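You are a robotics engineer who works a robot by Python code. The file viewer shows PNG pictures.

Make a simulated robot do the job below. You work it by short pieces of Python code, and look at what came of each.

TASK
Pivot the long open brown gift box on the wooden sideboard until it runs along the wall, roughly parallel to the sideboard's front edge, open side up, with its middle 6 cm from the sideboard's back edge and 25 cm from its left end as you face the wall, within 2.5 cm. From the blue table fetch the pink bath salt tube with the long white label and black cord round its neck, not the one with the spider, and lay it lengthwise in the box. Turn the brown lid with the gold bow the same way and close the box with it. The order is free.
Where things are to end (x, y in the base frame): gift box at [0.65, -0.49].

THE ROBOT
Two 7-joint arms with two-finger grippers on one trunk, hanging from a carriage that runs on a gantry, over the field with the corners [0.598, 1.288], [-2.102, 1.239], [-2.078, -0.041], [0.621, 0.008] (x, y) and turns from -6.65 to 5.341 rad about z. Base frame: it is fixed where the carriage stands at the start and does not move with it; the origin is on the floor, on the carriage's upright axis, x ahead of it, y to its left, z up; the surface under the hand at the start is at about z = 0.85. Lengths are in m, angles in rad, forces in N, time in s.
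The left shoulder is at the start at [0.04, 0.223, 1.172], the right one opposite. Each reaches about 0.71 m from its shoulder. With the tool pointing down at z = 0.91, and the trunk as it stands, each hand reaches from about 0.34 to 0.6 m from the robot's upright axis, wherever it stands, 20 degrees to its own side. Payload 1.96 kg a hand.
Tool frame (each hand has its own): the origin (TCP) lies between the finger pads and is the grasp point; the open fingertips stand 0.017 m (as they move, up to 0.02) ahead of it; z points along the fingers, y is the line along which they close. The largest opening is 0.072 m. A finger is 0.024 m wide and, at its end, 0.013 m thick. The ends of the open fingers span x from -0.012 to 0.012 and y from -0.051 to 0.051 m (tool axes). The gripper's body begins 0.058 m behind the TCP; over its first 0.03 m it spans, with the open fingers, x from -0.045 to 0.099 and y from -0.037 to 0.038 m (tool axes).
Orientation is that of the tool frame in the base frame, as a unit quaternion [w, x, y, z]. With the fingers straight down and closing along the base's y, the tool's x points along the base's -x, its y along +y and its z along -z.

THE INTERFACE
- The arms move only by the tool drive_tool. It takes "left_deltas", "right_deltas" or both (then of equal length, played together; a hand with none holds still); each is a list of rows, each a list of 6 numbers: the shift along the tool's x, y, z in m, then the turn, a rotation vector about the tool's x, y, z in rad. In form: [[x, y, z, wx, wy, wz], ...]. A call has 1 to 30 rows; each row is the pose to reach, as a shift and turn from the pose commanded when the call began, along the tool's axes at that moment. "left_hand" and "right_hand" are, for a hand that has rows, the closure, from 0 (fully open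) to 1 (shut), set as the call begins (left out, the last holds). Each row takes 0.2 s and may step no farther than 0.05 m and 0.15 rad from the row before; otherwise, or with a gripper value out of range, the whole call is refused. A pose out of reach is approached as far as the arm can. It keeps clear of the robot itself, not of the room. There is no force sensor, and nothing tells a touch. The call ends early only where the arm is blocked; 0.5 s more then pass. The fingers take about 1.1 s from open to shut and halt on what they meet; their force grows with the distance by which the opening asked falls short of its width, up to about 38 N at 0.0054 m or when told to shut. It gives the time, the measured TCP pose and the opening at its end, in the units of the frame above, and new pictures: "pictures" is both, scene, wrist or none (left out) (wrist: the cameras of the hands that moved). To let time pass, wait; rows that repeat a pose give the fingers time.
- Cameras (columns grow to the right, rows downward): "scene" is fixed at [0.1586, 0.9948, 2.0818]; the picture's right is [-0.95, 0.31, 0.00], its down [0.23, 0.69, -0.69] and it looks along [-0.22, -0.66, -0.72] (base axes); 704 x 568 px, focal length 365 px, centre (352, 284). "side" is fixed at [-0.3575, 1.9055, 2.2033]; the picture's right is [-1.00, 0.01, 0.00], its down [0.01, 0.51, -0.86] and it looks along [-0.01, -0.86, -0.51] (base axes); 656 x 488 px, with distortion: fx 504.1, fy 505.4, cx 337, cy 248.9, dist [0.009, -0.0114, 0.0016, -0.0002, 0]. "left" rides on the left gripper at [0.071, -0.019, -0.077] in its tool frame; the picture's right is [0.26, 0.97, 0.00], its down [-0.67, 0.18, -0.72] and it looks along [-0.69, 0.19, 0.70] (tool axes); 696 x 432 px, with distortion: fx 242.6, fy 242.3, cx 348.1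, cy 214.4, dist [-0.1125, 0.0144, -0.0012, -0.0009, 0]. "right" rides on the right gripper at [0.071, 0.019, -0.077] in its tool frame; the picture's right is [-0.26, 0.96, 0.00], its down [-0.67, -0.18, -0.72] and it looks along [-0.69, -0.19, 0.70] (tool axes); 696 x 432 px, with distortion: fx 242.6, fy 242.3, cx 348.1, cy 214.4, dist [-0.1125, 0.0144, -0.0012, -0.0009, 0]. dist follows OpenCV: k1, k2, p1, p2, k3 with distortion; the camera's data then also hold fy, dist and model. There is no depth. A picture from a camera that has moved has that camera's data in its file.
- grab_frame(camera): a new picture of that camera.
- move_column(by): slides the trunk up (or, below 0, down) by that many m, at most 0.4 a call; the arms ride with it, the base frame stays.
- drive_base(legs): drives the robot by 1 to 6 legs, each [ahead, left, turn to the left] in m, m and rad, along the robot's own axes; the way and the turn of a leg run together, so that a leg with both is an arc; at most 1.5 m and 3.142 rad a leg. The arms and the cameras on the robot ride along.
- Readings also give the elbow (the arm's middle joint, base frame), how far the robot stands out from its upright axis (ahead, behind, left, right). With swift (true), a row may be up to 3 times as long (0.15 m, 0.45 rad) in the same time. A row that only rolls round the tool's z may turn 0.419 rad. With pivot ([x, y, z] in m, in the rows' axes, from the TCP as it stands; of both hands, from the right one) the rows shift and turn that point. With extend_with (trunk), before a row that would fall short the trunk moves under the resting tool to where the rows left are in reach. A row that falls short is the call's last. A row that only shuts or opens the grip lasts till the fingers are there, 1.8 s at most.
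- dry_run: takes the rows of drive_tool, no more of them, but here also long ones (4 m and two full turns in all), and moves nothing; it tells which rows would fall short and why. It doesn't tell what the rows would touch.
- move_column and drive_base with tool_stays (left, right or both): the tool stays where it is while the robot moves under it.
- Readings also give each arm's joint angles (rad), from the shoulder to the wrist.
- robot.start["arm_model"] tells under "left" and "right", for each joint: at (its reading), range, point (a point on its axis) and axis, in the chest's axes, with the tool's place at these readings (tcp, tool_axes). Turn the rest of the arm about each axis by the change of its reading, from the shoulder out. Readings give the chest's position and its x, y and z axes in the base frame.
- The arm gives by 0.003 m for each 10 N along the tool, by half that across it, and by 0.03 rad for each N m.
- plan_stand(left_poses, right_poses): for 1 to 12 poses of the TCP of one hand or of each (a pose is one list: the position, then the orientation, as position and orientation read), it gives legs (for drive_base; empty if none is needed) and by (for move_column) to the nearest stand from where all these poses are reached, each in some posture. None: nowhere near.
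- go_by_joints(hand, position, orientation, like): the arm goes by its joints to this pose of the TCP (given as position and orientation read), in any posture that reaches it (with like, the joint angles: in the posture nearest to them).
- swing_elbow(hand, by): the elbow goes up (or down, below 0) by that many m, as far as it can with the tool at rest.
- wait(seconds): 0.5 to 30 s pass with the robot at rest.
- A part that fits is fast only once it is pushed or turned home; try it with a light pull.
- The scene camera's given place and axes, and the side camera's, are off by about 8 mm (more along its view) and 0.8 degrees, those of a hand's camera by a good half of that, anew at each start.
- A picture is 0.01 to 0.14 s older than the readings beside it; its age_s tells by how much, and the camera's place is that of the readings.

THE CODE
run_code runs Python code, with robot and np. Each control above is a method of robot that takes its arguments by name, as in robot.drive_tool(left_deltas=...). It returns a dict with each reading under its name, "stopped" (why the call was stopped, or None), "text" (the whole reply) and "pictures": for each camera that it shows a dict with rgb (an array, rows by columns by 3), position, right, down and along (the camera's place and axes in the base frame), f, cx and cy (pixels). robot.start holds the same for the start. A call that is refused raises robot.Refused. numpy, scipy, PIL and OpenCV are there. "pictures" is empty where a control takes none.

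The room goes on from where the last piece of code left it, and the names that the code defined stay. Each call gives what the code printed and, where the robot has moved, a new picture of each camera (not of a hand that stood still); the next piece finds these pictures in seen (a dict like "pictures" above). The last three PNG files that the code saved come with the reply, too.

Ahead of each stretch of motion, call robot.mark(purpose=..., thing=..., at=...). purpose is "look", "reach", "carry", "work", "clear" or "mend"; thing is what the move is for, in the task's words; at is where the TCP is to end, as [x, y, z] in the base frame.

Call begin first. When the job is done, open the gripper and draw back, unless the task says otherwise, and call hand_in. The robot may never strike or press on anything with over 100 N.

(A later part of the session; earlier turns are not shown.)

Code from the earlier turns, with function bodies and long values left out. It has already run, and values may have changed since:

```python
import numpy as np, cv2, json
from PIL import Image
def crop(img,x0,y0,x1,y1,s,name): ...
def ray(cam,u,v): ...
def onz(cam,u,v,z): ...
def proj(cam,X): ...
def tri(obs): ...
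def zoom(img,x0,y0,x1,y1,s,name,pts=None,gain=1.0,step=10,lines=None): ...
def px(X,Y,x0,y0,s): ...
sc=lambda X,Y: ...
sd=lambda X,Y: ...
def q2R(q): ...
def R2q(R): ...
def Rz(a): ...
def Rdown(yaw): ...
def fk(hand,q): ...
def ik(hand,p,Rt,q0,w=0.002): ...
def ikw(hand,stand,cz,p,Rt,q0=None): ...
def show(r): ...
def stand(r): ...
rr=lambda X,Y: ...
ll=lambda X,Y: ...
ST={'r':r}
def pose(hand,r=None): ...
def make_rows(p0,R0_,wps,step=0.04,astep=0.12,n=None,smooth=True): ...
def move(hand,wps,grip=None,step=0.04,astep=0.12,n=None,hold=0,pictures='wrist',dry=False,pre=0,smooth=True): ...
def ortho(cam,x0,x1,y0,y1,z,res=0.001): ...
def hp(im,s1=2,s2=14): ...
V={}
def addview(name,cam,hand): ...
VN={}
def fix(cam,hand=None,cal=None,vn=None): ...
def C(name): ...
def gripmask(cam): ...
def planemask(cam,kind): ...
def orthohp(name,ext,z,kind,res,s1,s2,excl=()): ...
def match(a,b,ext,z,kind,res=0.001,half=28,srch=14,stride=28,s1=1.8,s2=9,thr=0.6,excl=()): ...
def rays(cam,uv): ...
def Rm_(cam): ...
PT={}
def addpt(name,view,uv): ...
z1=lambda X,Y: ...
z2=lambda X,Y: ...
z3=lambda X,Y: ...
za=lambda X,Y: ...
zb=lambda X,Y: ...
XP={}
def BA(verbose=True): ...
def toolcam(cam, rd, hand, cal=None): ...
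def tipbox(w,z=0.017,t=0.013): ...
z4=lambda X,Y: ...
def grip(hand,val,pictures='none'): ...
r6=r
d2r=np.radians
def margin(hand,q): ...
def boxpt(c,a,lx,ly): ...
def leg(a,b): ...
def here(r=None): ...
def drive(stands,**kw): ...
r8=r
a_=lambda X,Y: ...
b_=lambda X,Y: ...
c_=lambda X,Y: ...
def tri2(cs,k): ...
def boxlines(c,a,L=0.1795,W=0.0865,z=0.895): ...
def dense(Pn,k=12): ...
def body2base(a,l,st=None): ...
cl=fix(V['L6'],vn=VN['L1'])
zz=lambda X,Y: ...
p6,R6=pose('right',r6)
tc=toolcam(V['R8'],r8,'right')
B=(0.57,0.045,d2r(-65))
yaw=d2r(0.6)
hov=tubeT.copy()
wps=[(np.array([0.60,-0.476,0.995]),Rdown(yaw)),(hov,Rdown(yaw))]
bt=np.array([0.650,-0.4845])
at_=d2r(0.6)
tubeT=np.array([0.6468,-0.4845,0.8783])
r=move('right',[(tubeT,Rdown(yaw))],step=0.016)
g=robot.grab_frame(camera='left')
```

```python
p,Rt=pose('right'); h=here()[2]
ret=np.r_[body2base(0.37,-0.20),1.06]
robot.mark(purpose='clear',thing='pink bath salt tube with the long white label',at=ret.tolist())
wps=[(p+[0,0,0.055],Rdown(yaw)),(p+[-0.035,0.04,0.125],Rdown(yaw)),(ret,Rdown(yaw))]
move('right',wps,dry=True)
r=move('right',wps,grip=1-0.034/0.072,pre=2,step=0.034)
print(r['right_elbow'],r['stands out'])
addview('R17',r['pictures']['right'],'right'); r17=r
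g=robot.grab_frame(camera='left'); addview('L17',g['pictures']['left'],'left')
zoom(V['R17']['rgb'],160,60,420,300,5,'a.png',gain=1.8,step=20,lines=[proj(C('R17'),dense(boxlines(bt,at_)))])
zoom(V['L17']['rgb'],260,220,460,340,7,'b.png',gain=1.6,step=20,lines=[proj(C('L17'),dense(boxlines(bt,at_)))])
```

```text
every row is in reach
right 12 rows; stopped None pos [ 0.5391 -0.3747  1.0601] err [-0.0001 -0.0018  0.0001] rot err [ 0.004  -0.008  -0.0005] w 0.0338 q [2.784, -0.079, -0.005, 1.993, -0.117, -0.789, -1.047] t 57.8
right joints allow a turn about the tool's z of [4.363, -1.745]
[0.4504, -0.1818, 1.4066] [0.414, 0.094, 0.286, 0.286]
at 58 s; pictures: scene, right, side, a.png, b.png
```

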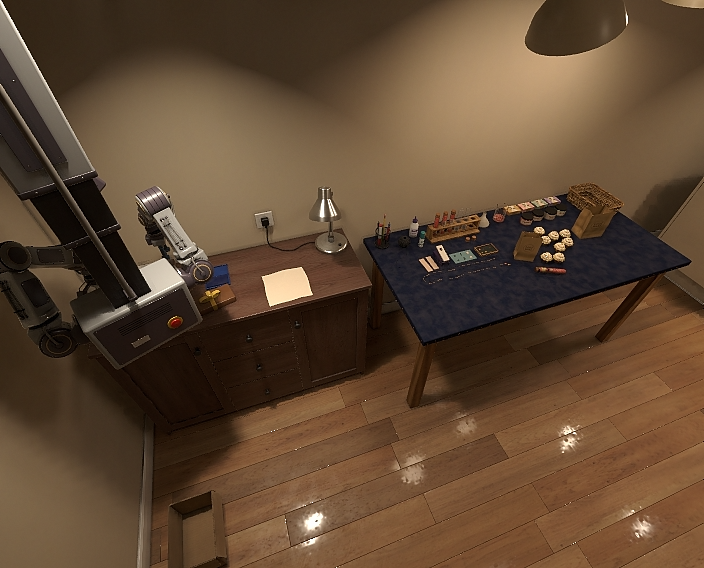

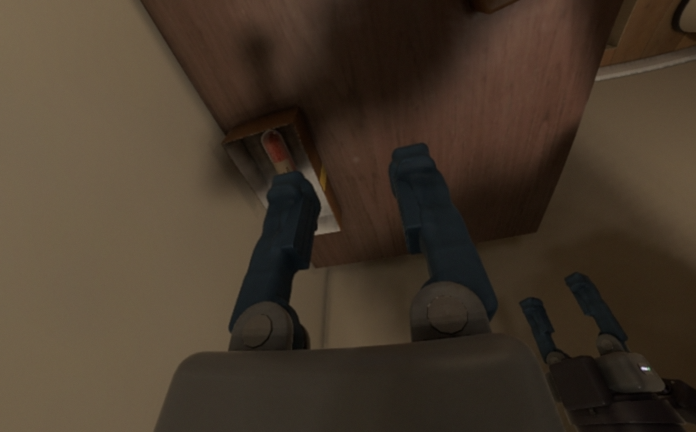

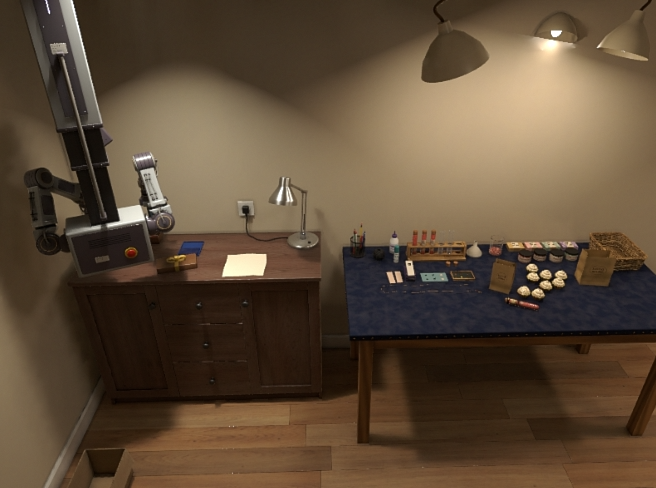

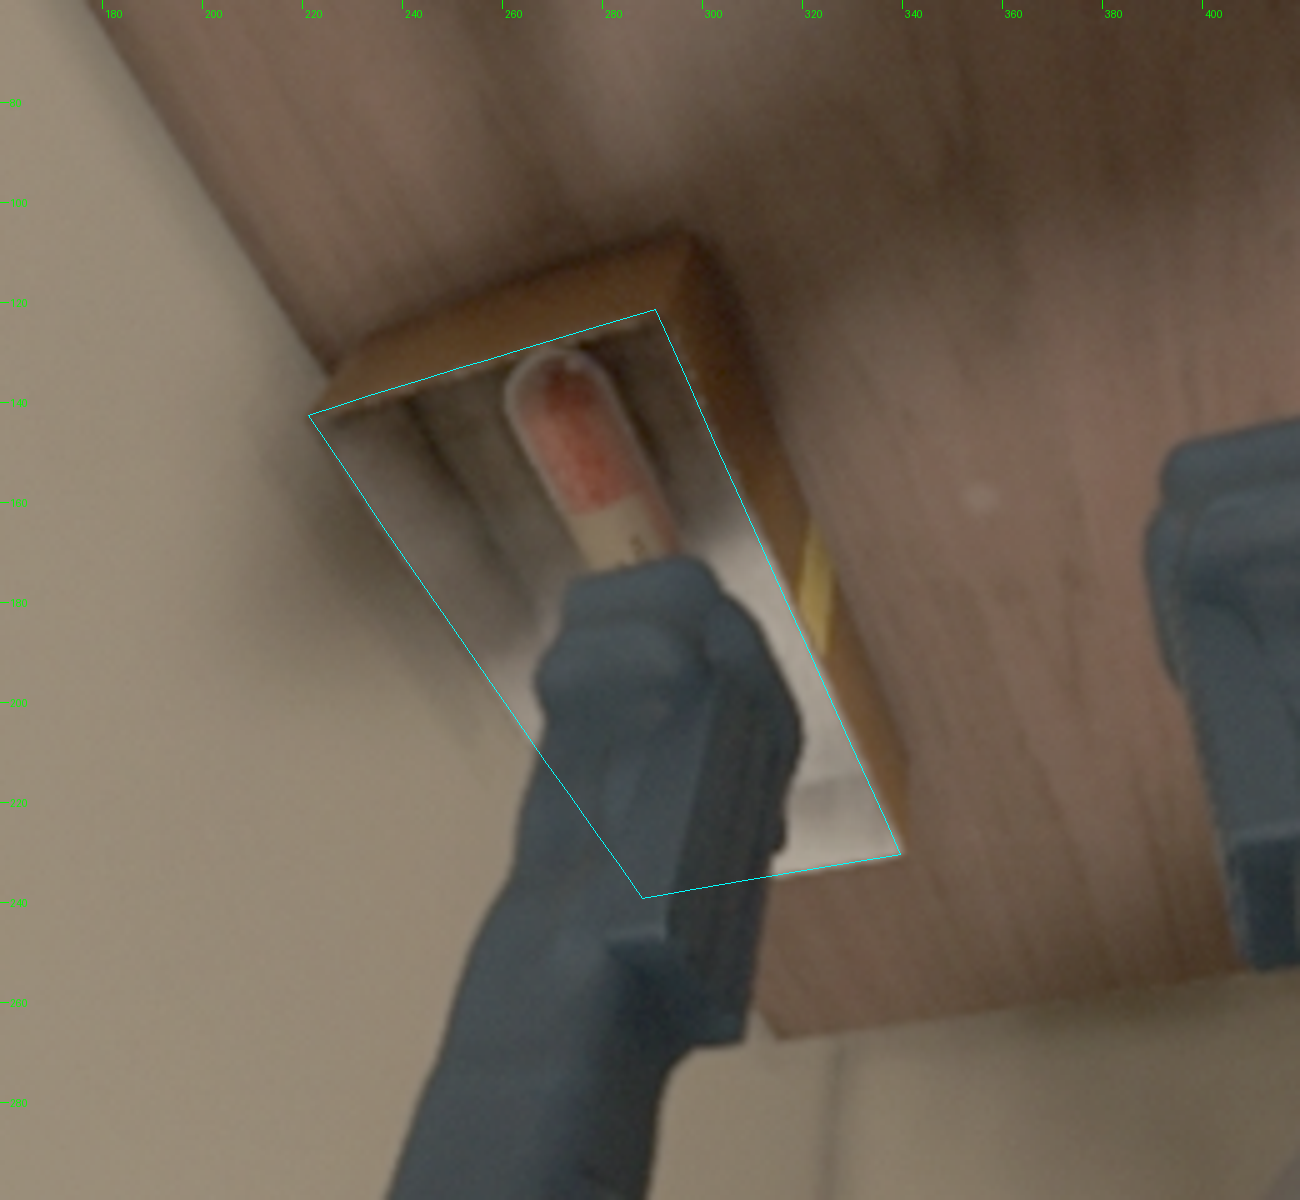

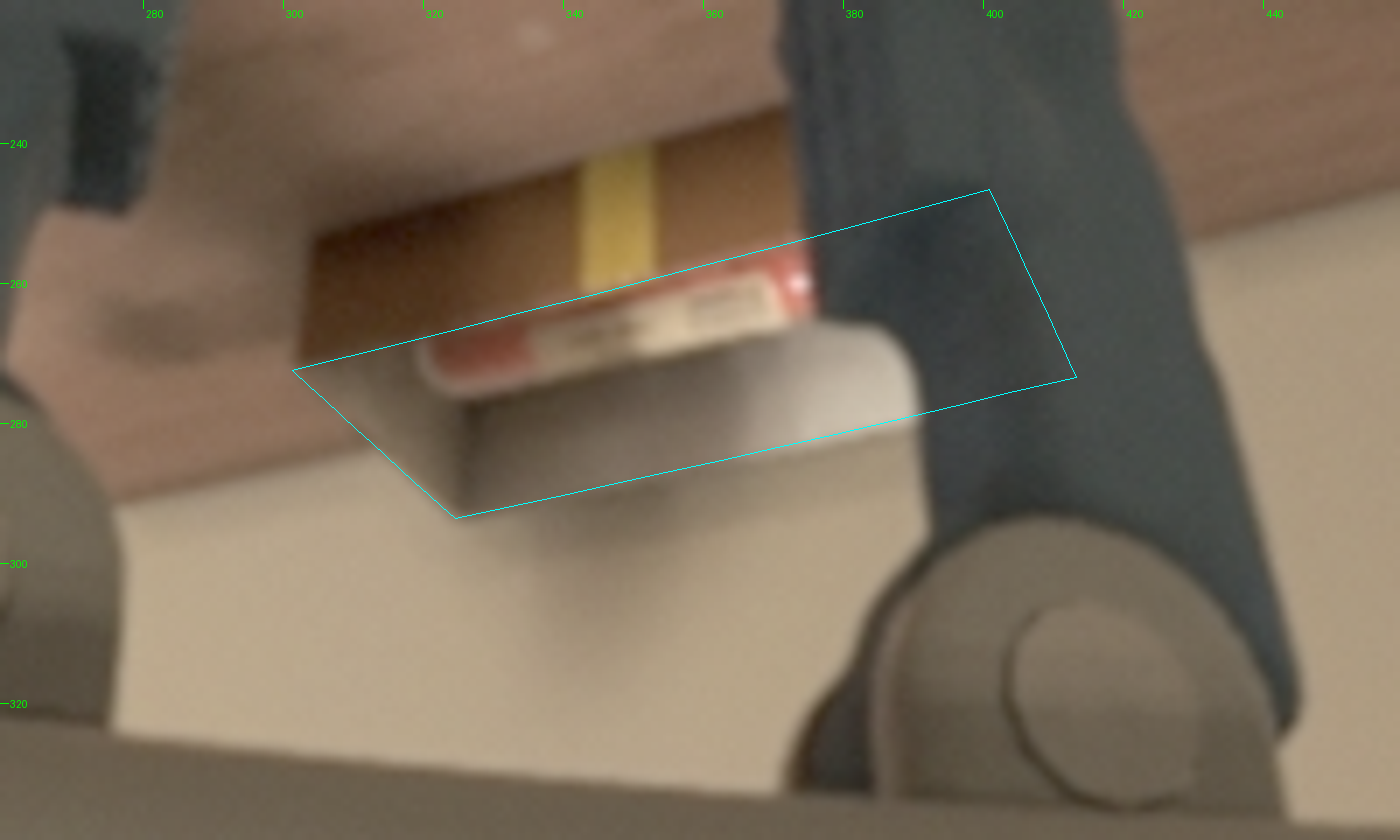

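```python
A2=(0.415,0.065,d2r(-103))
for nm,p_,yw in [('lidS',[0.4073,-0.2245,0.905],-165),('lidSH',[0.43,-0.25,0.98],-166),('lidT',[0.65,-0.485,0.92],180.6),('lidTH',[0.65,-0.485,0.98],180.6)]:
    q,e,pts=ikw('left',A2,1.171,p_,Rdown(d2r(yw)),ST['r']['left_joint angles']); print(nm,q.round(2),round(e,4),round(margin('left',q),2),pts[3])
robot.mark(purpose='reach',thing='brown lid with the gold bow',at=[0.4073,-0.2245,0.908])
r=drive([A2]); show(r)
addview('L18',r['pictures']['left'],'left') if 'left' in r['pictures'] else addview('L18',robot.grab_frame(camera='left')['pictures']['left'],'left')
r18=r
zoom(V['L18']['rgb'],220,0,520,240,5,'a.png',gain=1.4,step=20,pts=proj(C('L18'),np.array([XP[k] for k in('rib1','rib2','rib3','rib4','bowknot','bluecorner','bluecorner2')])))
```

```text
lidS [ 2.32 -0.18  0.63  2.12  0.35 -0.22 -0.59] 0.0 0.22 [ 0.5159 -0.2059  1.3263]
lidSH [ 2.56 -0.01  0.62  2.17  0.36 -0.45 -0.71] 0.0 0.34 [ 0.5677 -0.1781  1.3757]
lidT [ 2.05  0.28 -0.08  1.23  0.09 -0.8  -1.68] 0.0 0.68 [ 0.6422 -0.2689  1.2623]
lidTH [ 2.21  0.26 -0.11  1.27  0.1  -0.91 -1.68] 0.0 0.66 [ 0.6412 -0.2523  1.2985]
legs [[-0.034, -0.153, -0.654]] stopped None stand [ 0.4146  0.0633 -1.7927] [0.4137, 0.0617, -1.79] {} t 60.0
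{'stopped': None, 'time': 60.0, 'left_position': [0.4065, -0.2408, 1.0419], 'left_orientation': [-0.002, 0.992, 0.125, 0.002], 'left_width': 0.0358, 'left_joint angles': [2.714, 0.007, 0.74, 2.115, 0.375, -0.677, -0.649], 'left_elbow': [0.5749, -0.1439, 1.4007], 'right_position': [0.1349, -0.2529, 1.0606], 'right_orientation': [0.003, 0.315, 0.949, 0.003], 'right_width': 0.0338, 'right_joint angles': [2.782, -0.079, -0.007, 1.991, -0.117, -0.791, -1.049], 'right_elbow': [0.1805, -0.0432, 1.4053], 'trunk travel left (down, up)': [-0.575, 0.265], 'robot x, y, heading': [0.4137, 0.0617, -1.79], 'stands out': [0.414, 0.094, 0.286, 0.286], 'chest position': [0.4146, 0.0633, 1.1727]}
at 60 s; pictures: scene, right, left, side, a.png
```

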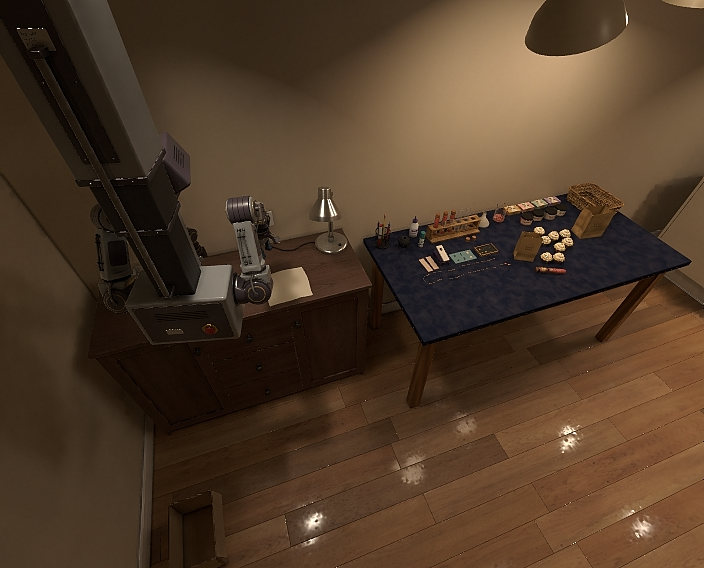

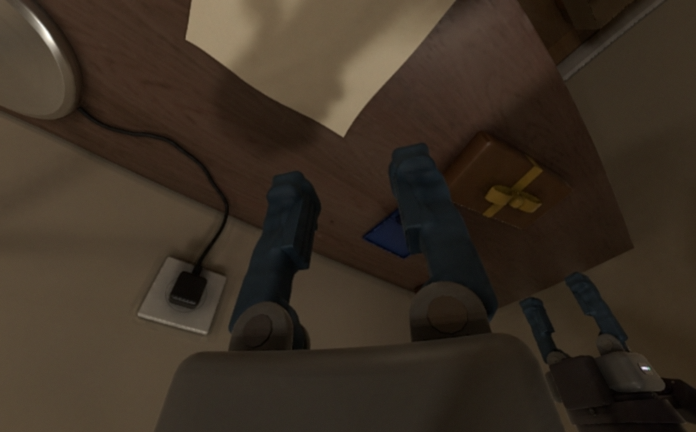

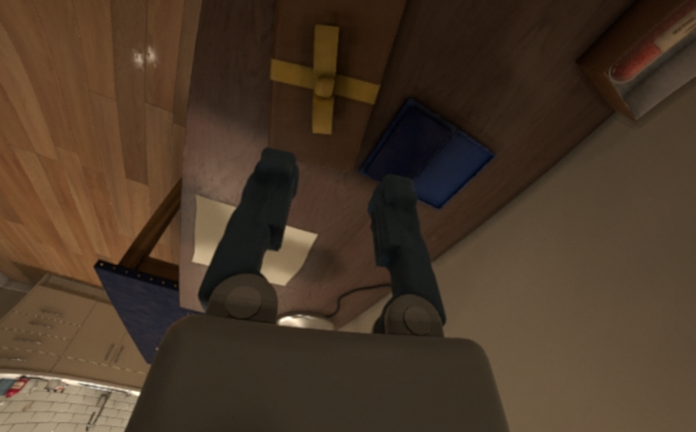

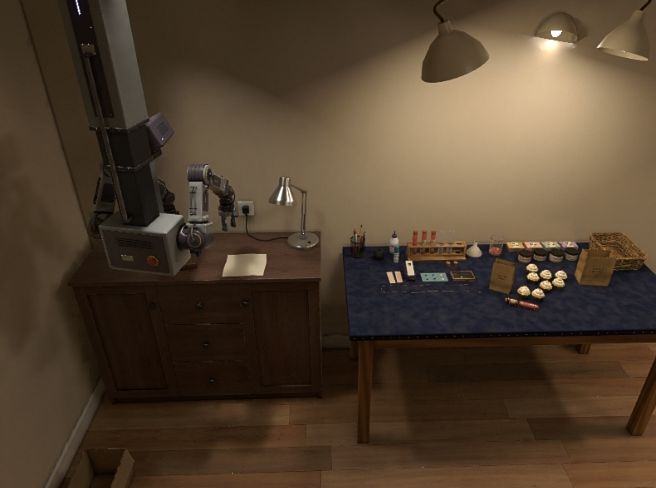

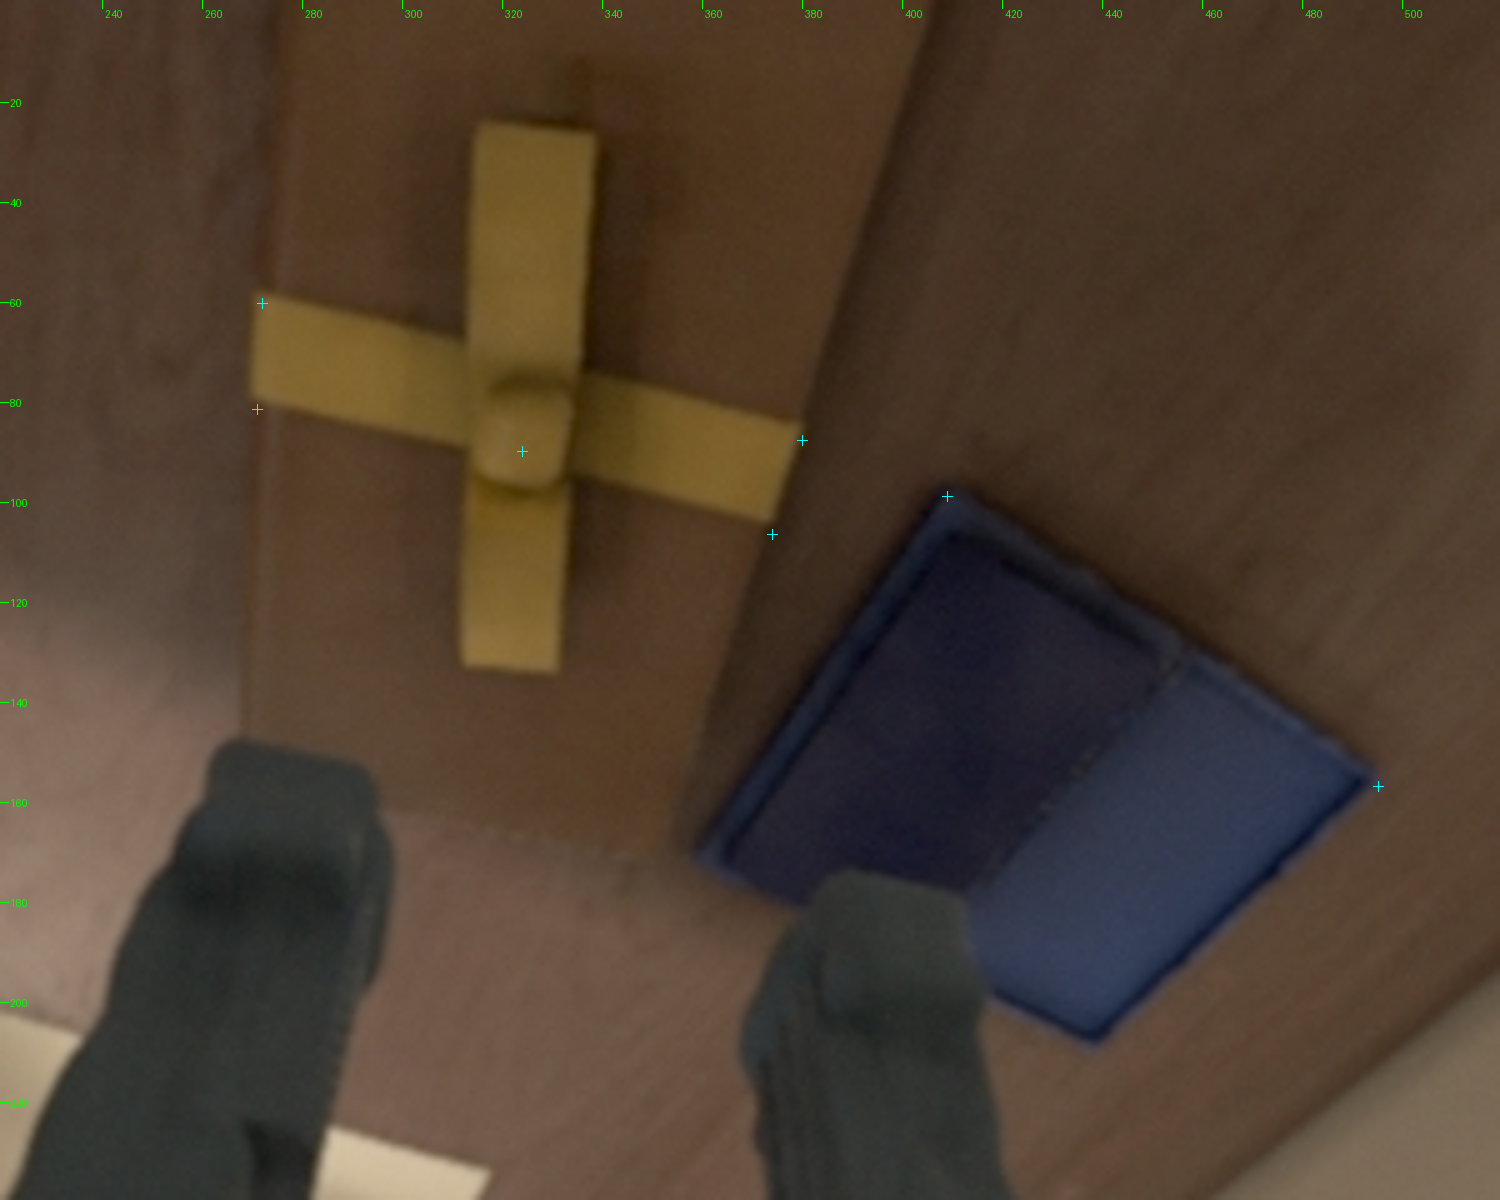

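```python
addview('R18',seen['right'],'right')
d_=lambda X,Y:px(X,Y,220,0,5); e_=lambda X,Y:px(X,Y,100,40,5)
for k,p_ in[('rib4',(256,290)),('rib3',(250,399)),('rib2',(802,425)),('rib1',(772,523)),('bowknot',(523,438)),('bluecorner',(950,484)),('bluecorner2',(1378,776)),('blue3',(1096,1049)),('blue4',(694,858))]: addpt(k,'L18',d_(*p_))
for k,p_ in[('rib4',(477,544)),('rib3',(475,608)),('bowknot',(662,692)),('bluecorner',(1053,700)),('blue3',(1214,1084))]: addpt(k,'L13',e_(*p_))
addpt('blue3','R0',za(82,168)); addpt('blue4','L8',b_(192,362)); addpt('blue4','R8',c_(232,455)); addpt('blue4','L0',zb(533,103))
# bow loop ends (silhouette corners)
for k,v,p_ in[('loopA1','L18',d_(477,121)),('loopA2','L18',d_(598,131)),('loopB1','L18',d_(461,666)),('loopB2','L18',d_(558,673))]: addpt(k,v,p_)
for k,p_ in[('sbBL',(489,255)),]: addpt(k,'L9',px(1158,1022,200,0,4))
addpt('sbBL','L10',px(940,918,200,0,3)); addpt('sbBL','R17',px(778,1040,160,60,5)); addpt('sbBL','R15',px(613,876,150,0,3))
BA()
for k in('loopA1','loopA2','loopB1','loopB2'): print(k,onz(C('L18'),*PT[k]['L18'],0.898))
for p_ in[(317,76),(342,169),(748,75)]: print('L8 loop',onz(C('L8'),*b_(*p_),0.898))
for p_ in[(805,148),(868,106),(938,417),(992,382)]: print('R0 loop',onz(C('R0'),*za(*p_),0.898))
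r1_,r2_,r3_,r4_=[XP['rib%d'%i] for i in(1,2,3,4)]
cc=(r1_+r2_+r3_+r4_)/4; dd=(r3_+r4_-r1_-r2_)/2; print('lid centre',cc,'width',np.linalg.norm(dd),'yaw',np.degrees(np.arctan2(dd[1],dd[0]))-90)
ims=[]
for v in('R0','L0','L8','R8','L13','L18'):
    im=ortho(C(v),0.28,0.54,-0.32,-0.13,0.884,0.0005); ims.append((255*(im/255.)**0.7).astype(np.uint8))
Image.fromarray(np.vstack([np.hstack(ims[:3]),np.hstack(ims[3:])])).save('a.png')
zoom(V['L12']['rgb'],0,235,200,365,7,'b.png',gain=1.6)
```

```text
('R1', 'L1', 'table') 0.16
('R1', 'R2', 'table') 0.56
('L1', 'R2', 'table') 0.42
('R1', 'R3', 'table') 0.57
('L1', 'R3', 'table') 0.4
('R2', 'R3', 'table') 0.44
tc ([-1.3312, 0.0227, 0.7751], 1.6)
sc ([-1.3039, 0.0406, 0.7753], 1.3)
barcode ([-1.2575, -0.0042, 0.7868], 1.1)
bag ([-1.216, -0.0796, 0.765], 1.0)
charm ([-1.187, -0.0099, 0.7885], 1.2)
charm2 ([-1.2235, -0.0284, 0.7914], 0.8)
text ([-1.2882, 0.0044, 0.7888], 0.3)
sbBL ([0.8992, -0.545, 0.8514], 1.0)
boxA ([0.7204, -0.354, 0.8941], 0.5)
boxB ([0.7921, -0.4034, 0.8962], 0.4)
boxAb ([0.7187, -0.3531, 0.8552], 0.5)
bluecorner ([0.4326, -0.3103, 0.8577], 1.0)
bluecorner2 ([0.4344, -0.4516, 0.861], 0.8)
rib1 ([0.4129, -0.2751, 0.8836], 0.3)
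rib2 ([0.4311, -0.27, 0.8837], 0.3)
bowknot ([0.4085, -0.2243, 0.901], 1.0)
boxD ([0.8222, -0.2054, 0.8934], 0.2)
boxC ([0.8931, -0.2551, 0.8949], 0.3)
boxDb ([0.8208, -0.2042, 0.8538], 0.4)
sbFL ([0.8939, -0.0867, 0.8502], 0.5)
boxrib1 ([0.7652, -0.2876, 0.8944], 0.2)
boxrib2 ([0.7747, -0.2716, 0.895], 0.5)
rib3 ([0.3866, -0.1782, 0.8837], 0.4)
rib4 ([0.4046, -0.1731, 0.8835], 0.5)
blue3 ([0.3252, -0.4538, 0.8601], 0.6)
blue4 ([0.3218, -0.3125, 0.8566], 0.5)
right [-0.0017 -0.001   0.0044 -0.0003 -0.005  -0.0086] [0.0006 0.0016 0.0016 0.001  0.0019 0.0019]
left [ 0.0056  0.0019 -0.0037  0.0099  0.0033  0.0062] [0.0006 0.0016 0.0016 0.0016 0.002  0.0019]
{'table': np.float64(0.7629000191424677), 'side': np.float64(0.85)} [0.0023 0.01  ] cost 71.54596362844744
L0 [ 0.0005  0.0001  0.0002  0.     -0.0007  0.0006]
L1 [-0.0002  0.0011  0.0002  0.0013  0.     -0.0006]
L10 [-0.0001  0.     -0.0002  0.0002  0.0001 -0.0001]
L13 [ 0.     -0.0003  0.0002 -0.0004  0.0001  0.0002]
L18 [-0.0004  0.     -0.0001  0.      0.0002 -0.0001]
L8 [ 0.0002 -0.     -0.0001  0.     -0.0001  0.0001]
L9 [-0.      0.0001 -0.0001  0.0002  0.0001 -0.    ]
R0 [ 0.0002  0.0002  0.0004  0.0001 -0.0007  0.0002]
R1 [ 0.0006 -0.0006 -0.0002 -0.0008 -0.0005  0.0006]
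R15 [-0.     -0.     -0.0001 -0.      0.0001 -0.    ]
R17 [-0.     -0.0003  0.0002 -0.0003 -0.0002 -0.0003]
R2 [-0.0005  0.0002 -0.0008  0.0003  0.0011 -0.0006]
R3 [ 0.0001 -0.0007  0.0008 -0.0002 -0.0001 -0.    ]
R8 [-0.0004  0.0002 -0.0004  0.0001  0.0008  0.0003]
loopA1 [ 0.4479 -0.1973  0.898 ]
loopA2 [ 0.4556 -0.2142  0.898 ]
loopB1 [ 0.3627 -0.2329  0.898 ]
loopB2 [ 0.3706 -0.2505  0.898 ]
L8 loop [ 0.3645 -0.2339  0.898 ]
L8 loop [ 0.3707 -0.2511  0.898 ]
L8 loop [ 0.4548 -0.2157  0.898 ]
R0 loop [ 0.3697 -0.2514  0.898 ]
R0 loop [ 0.3631 -0.2342  0.898 ]
R0 loop [ 0.4534 -0.2146  0.898 ]
R0 loop [ 0.4456 -0.198   0.898 ]
lid centre [ 0.4088 -0.2241  0.8836] width 0.10042657256633229 yaw 15.242953828619022
at 60 s; pictures: a.png, b.png
```

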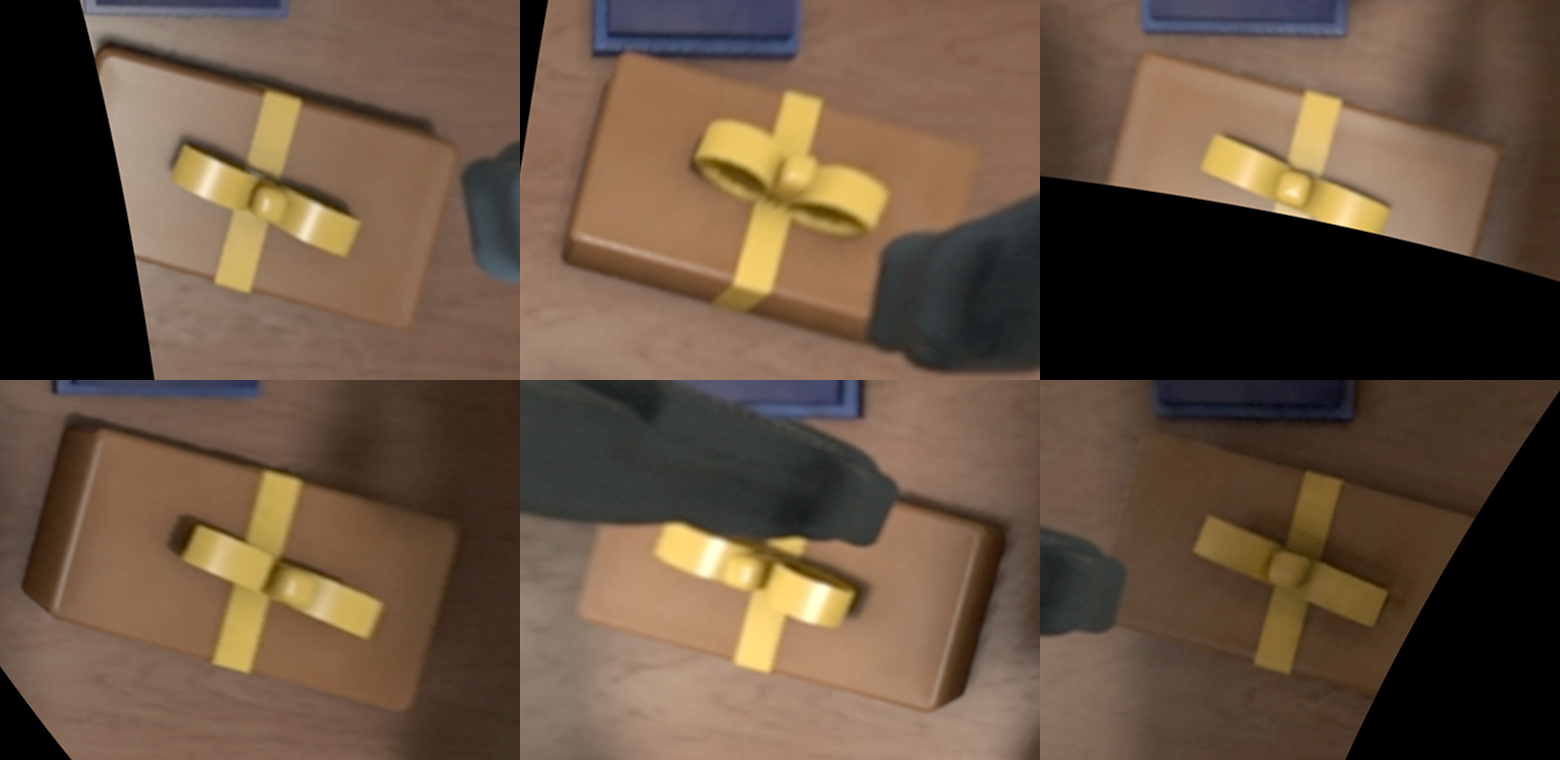

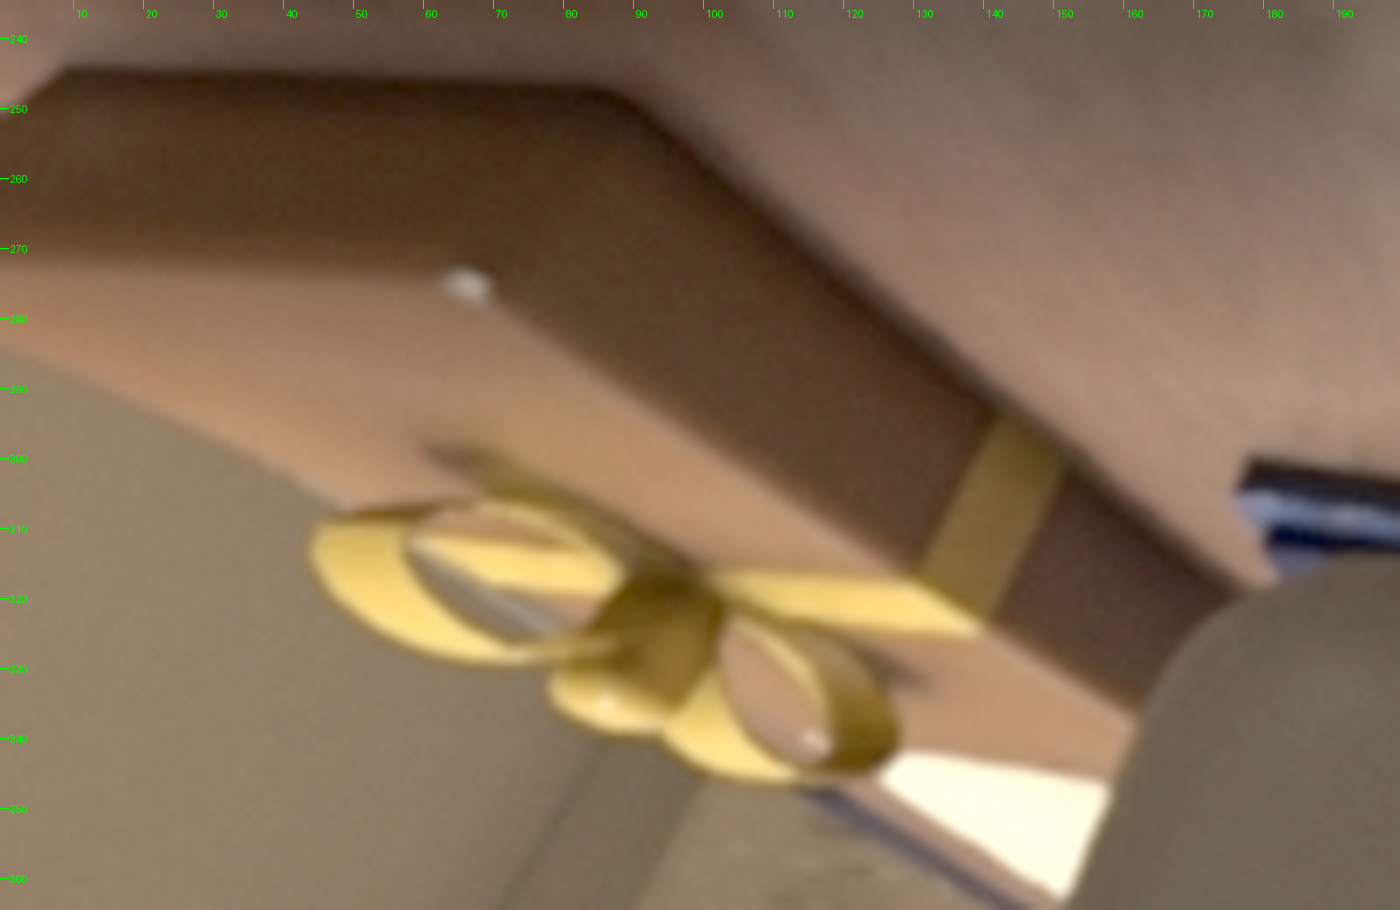

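```python
lidc=np.array([0.4088,-0.2241]); lida=d2r(15.24); bowa=d2r(22.9)
gp=np.array([0.4088,-0.2242,0.9058])
wps=[(gp+[0,0,0.04],Rdown(bowa-np.pi)),(gp,Rdown(bowa-np.pi))]
move('left',wps,dry=True)
r=move('left',wps,step=0.022)
addview('L19',r['pictures']['left'],'left'); r19=r
zoom(V['L19']['rgb'],100,0,600,340,3,'a.png',gain=1.8,step=20,lines=[proj(C('L19'),dense(boxlines(lidc,lida,0.19,0.0995,0.8836)))],pts=proj(C('L19'),np.array([XP[k] for k in('rib1','rib2','rib3','rib4','bowknot','bluecorner','bluecorner2')])))
g=robot.grab_frame(camera='right'); addview('R19',g['pictures']['right'],'right')
zoom(V['R19']['rgb'],430,120,620,300,7,'b.png',gain=2.0,step=20)
```

```text
every row is in reach
left 9 rows; stopped None pos [ 0.4099 -0.2233  0.9058] err [0.0011 0.0009 0.    ] rot err [ 0.0016 -0.0078 -0.0072] w 0.0358 q [2.318, -0.183, 0.63, 2.128, 0.353, -0.223, -0.466] t 62.3
left joints allow a turn about the tool's z of [1.745, -3.665]
at 62 s; pictures: scene, left, side, a.png, b.png
```

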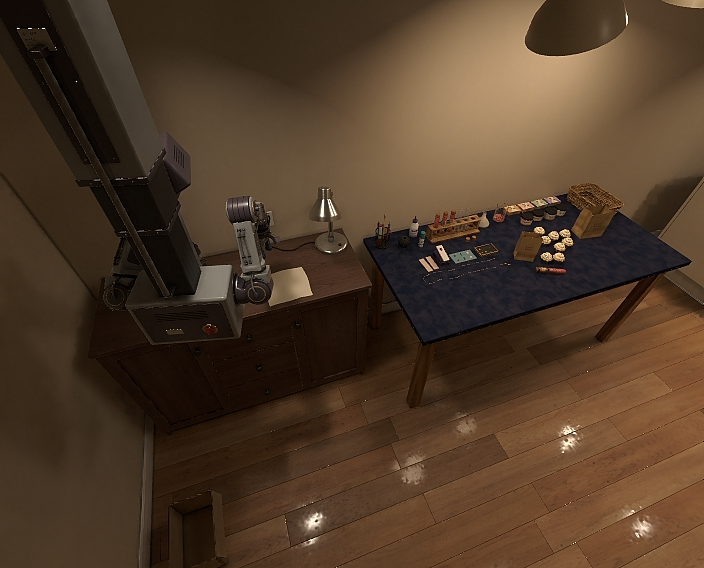

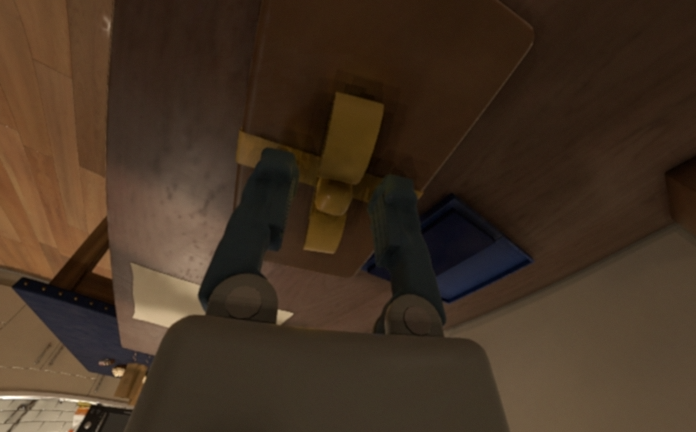

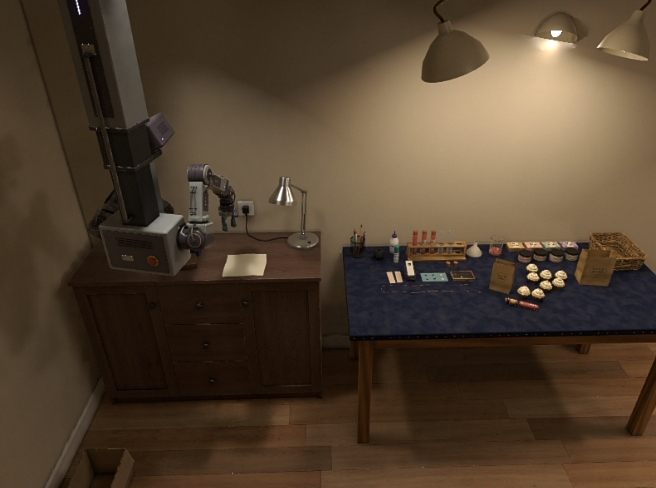

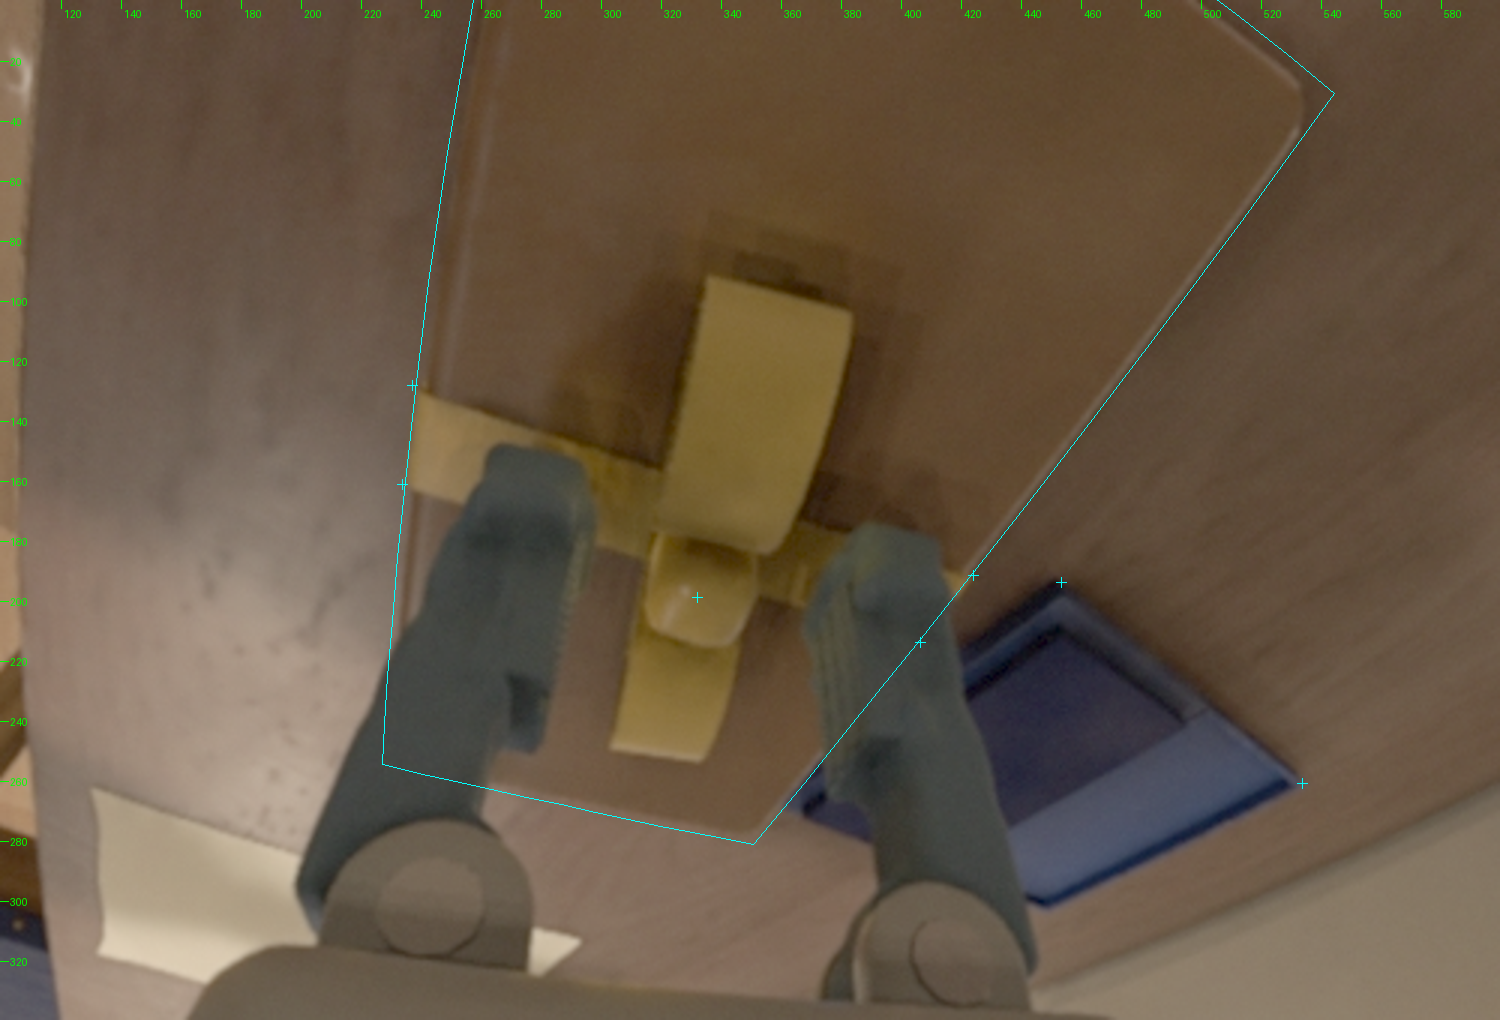

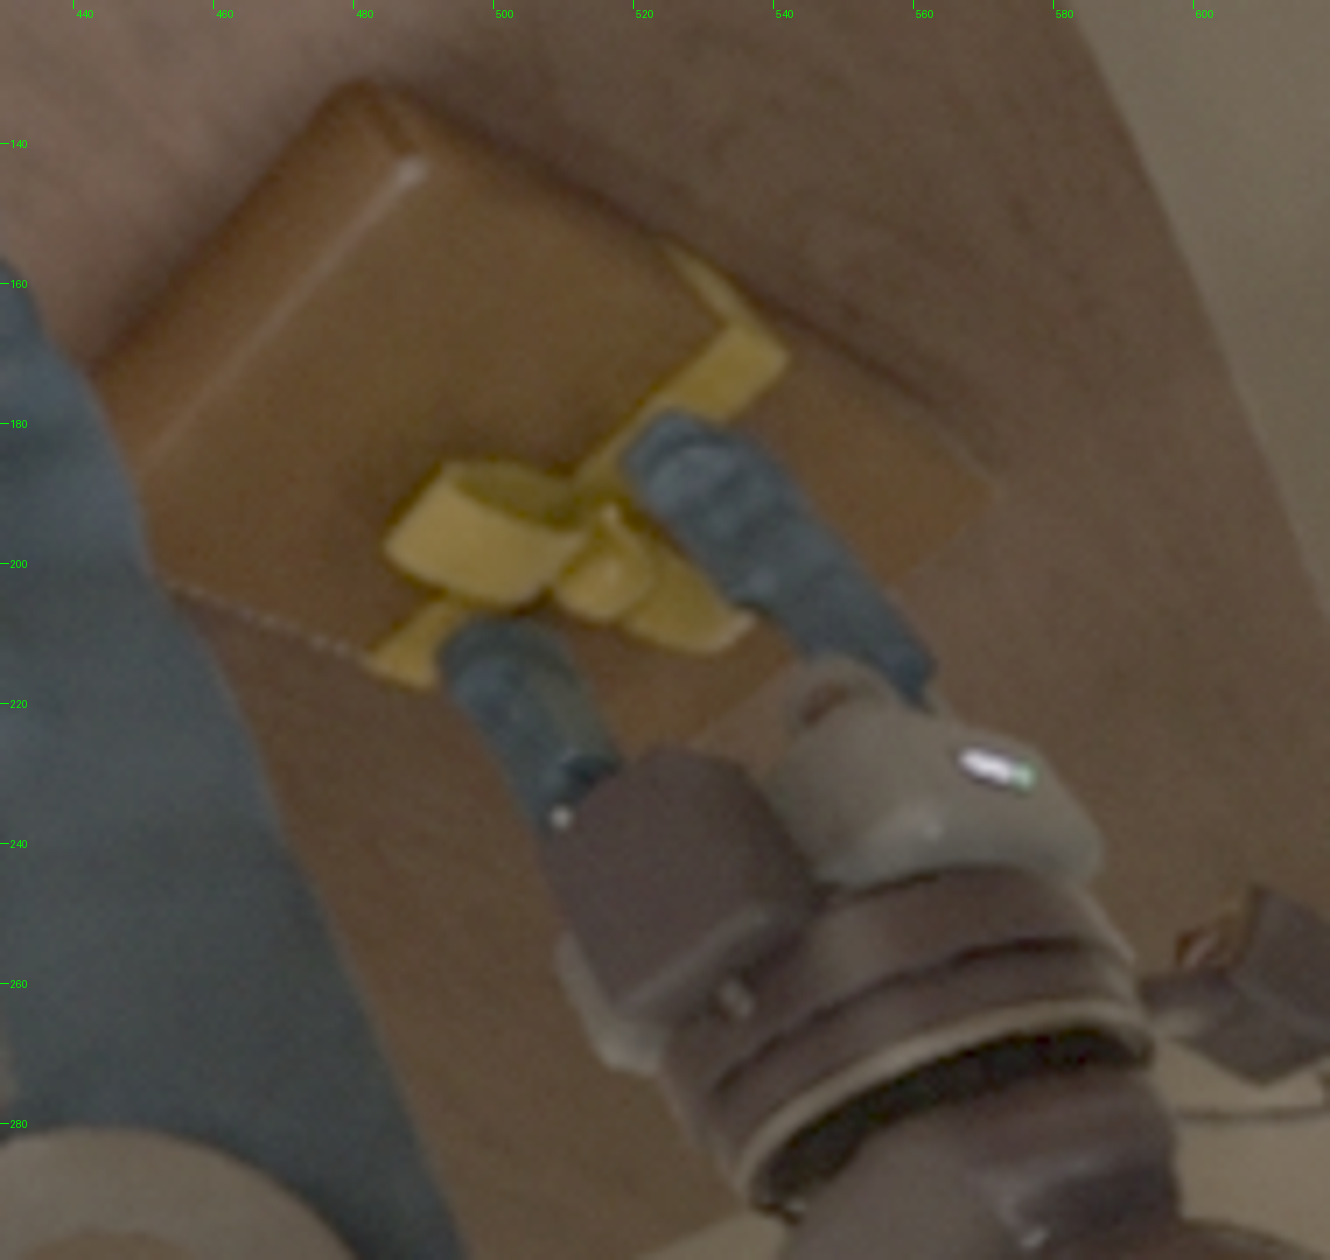

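```python
r=grip('left',1-0.0125/0.072,pictures='wrist'); addview('L20',r['pictures']['left'],'left'); r20=r
zoom(V['L20']['rgb'],100,0,600,340,3,'a.png',gain=1.8,step=20,lines=[proj(C('L20'),dense(boxlines(lidc,lida,0.19,0.0995,0.8836)))],pts=proj(C('L20'),np.array([XP[k] for k in('rib1','rib2','rib3','rib4','bowknot','bluecorner','bluecorner2')])))
```

```text
left grip 0.8263888888888888 w 0.0157 pos [0.4099, -0.2233, 0.9056] None t 63.2
at 63 s; pictures: scene, left, side, a.png
```

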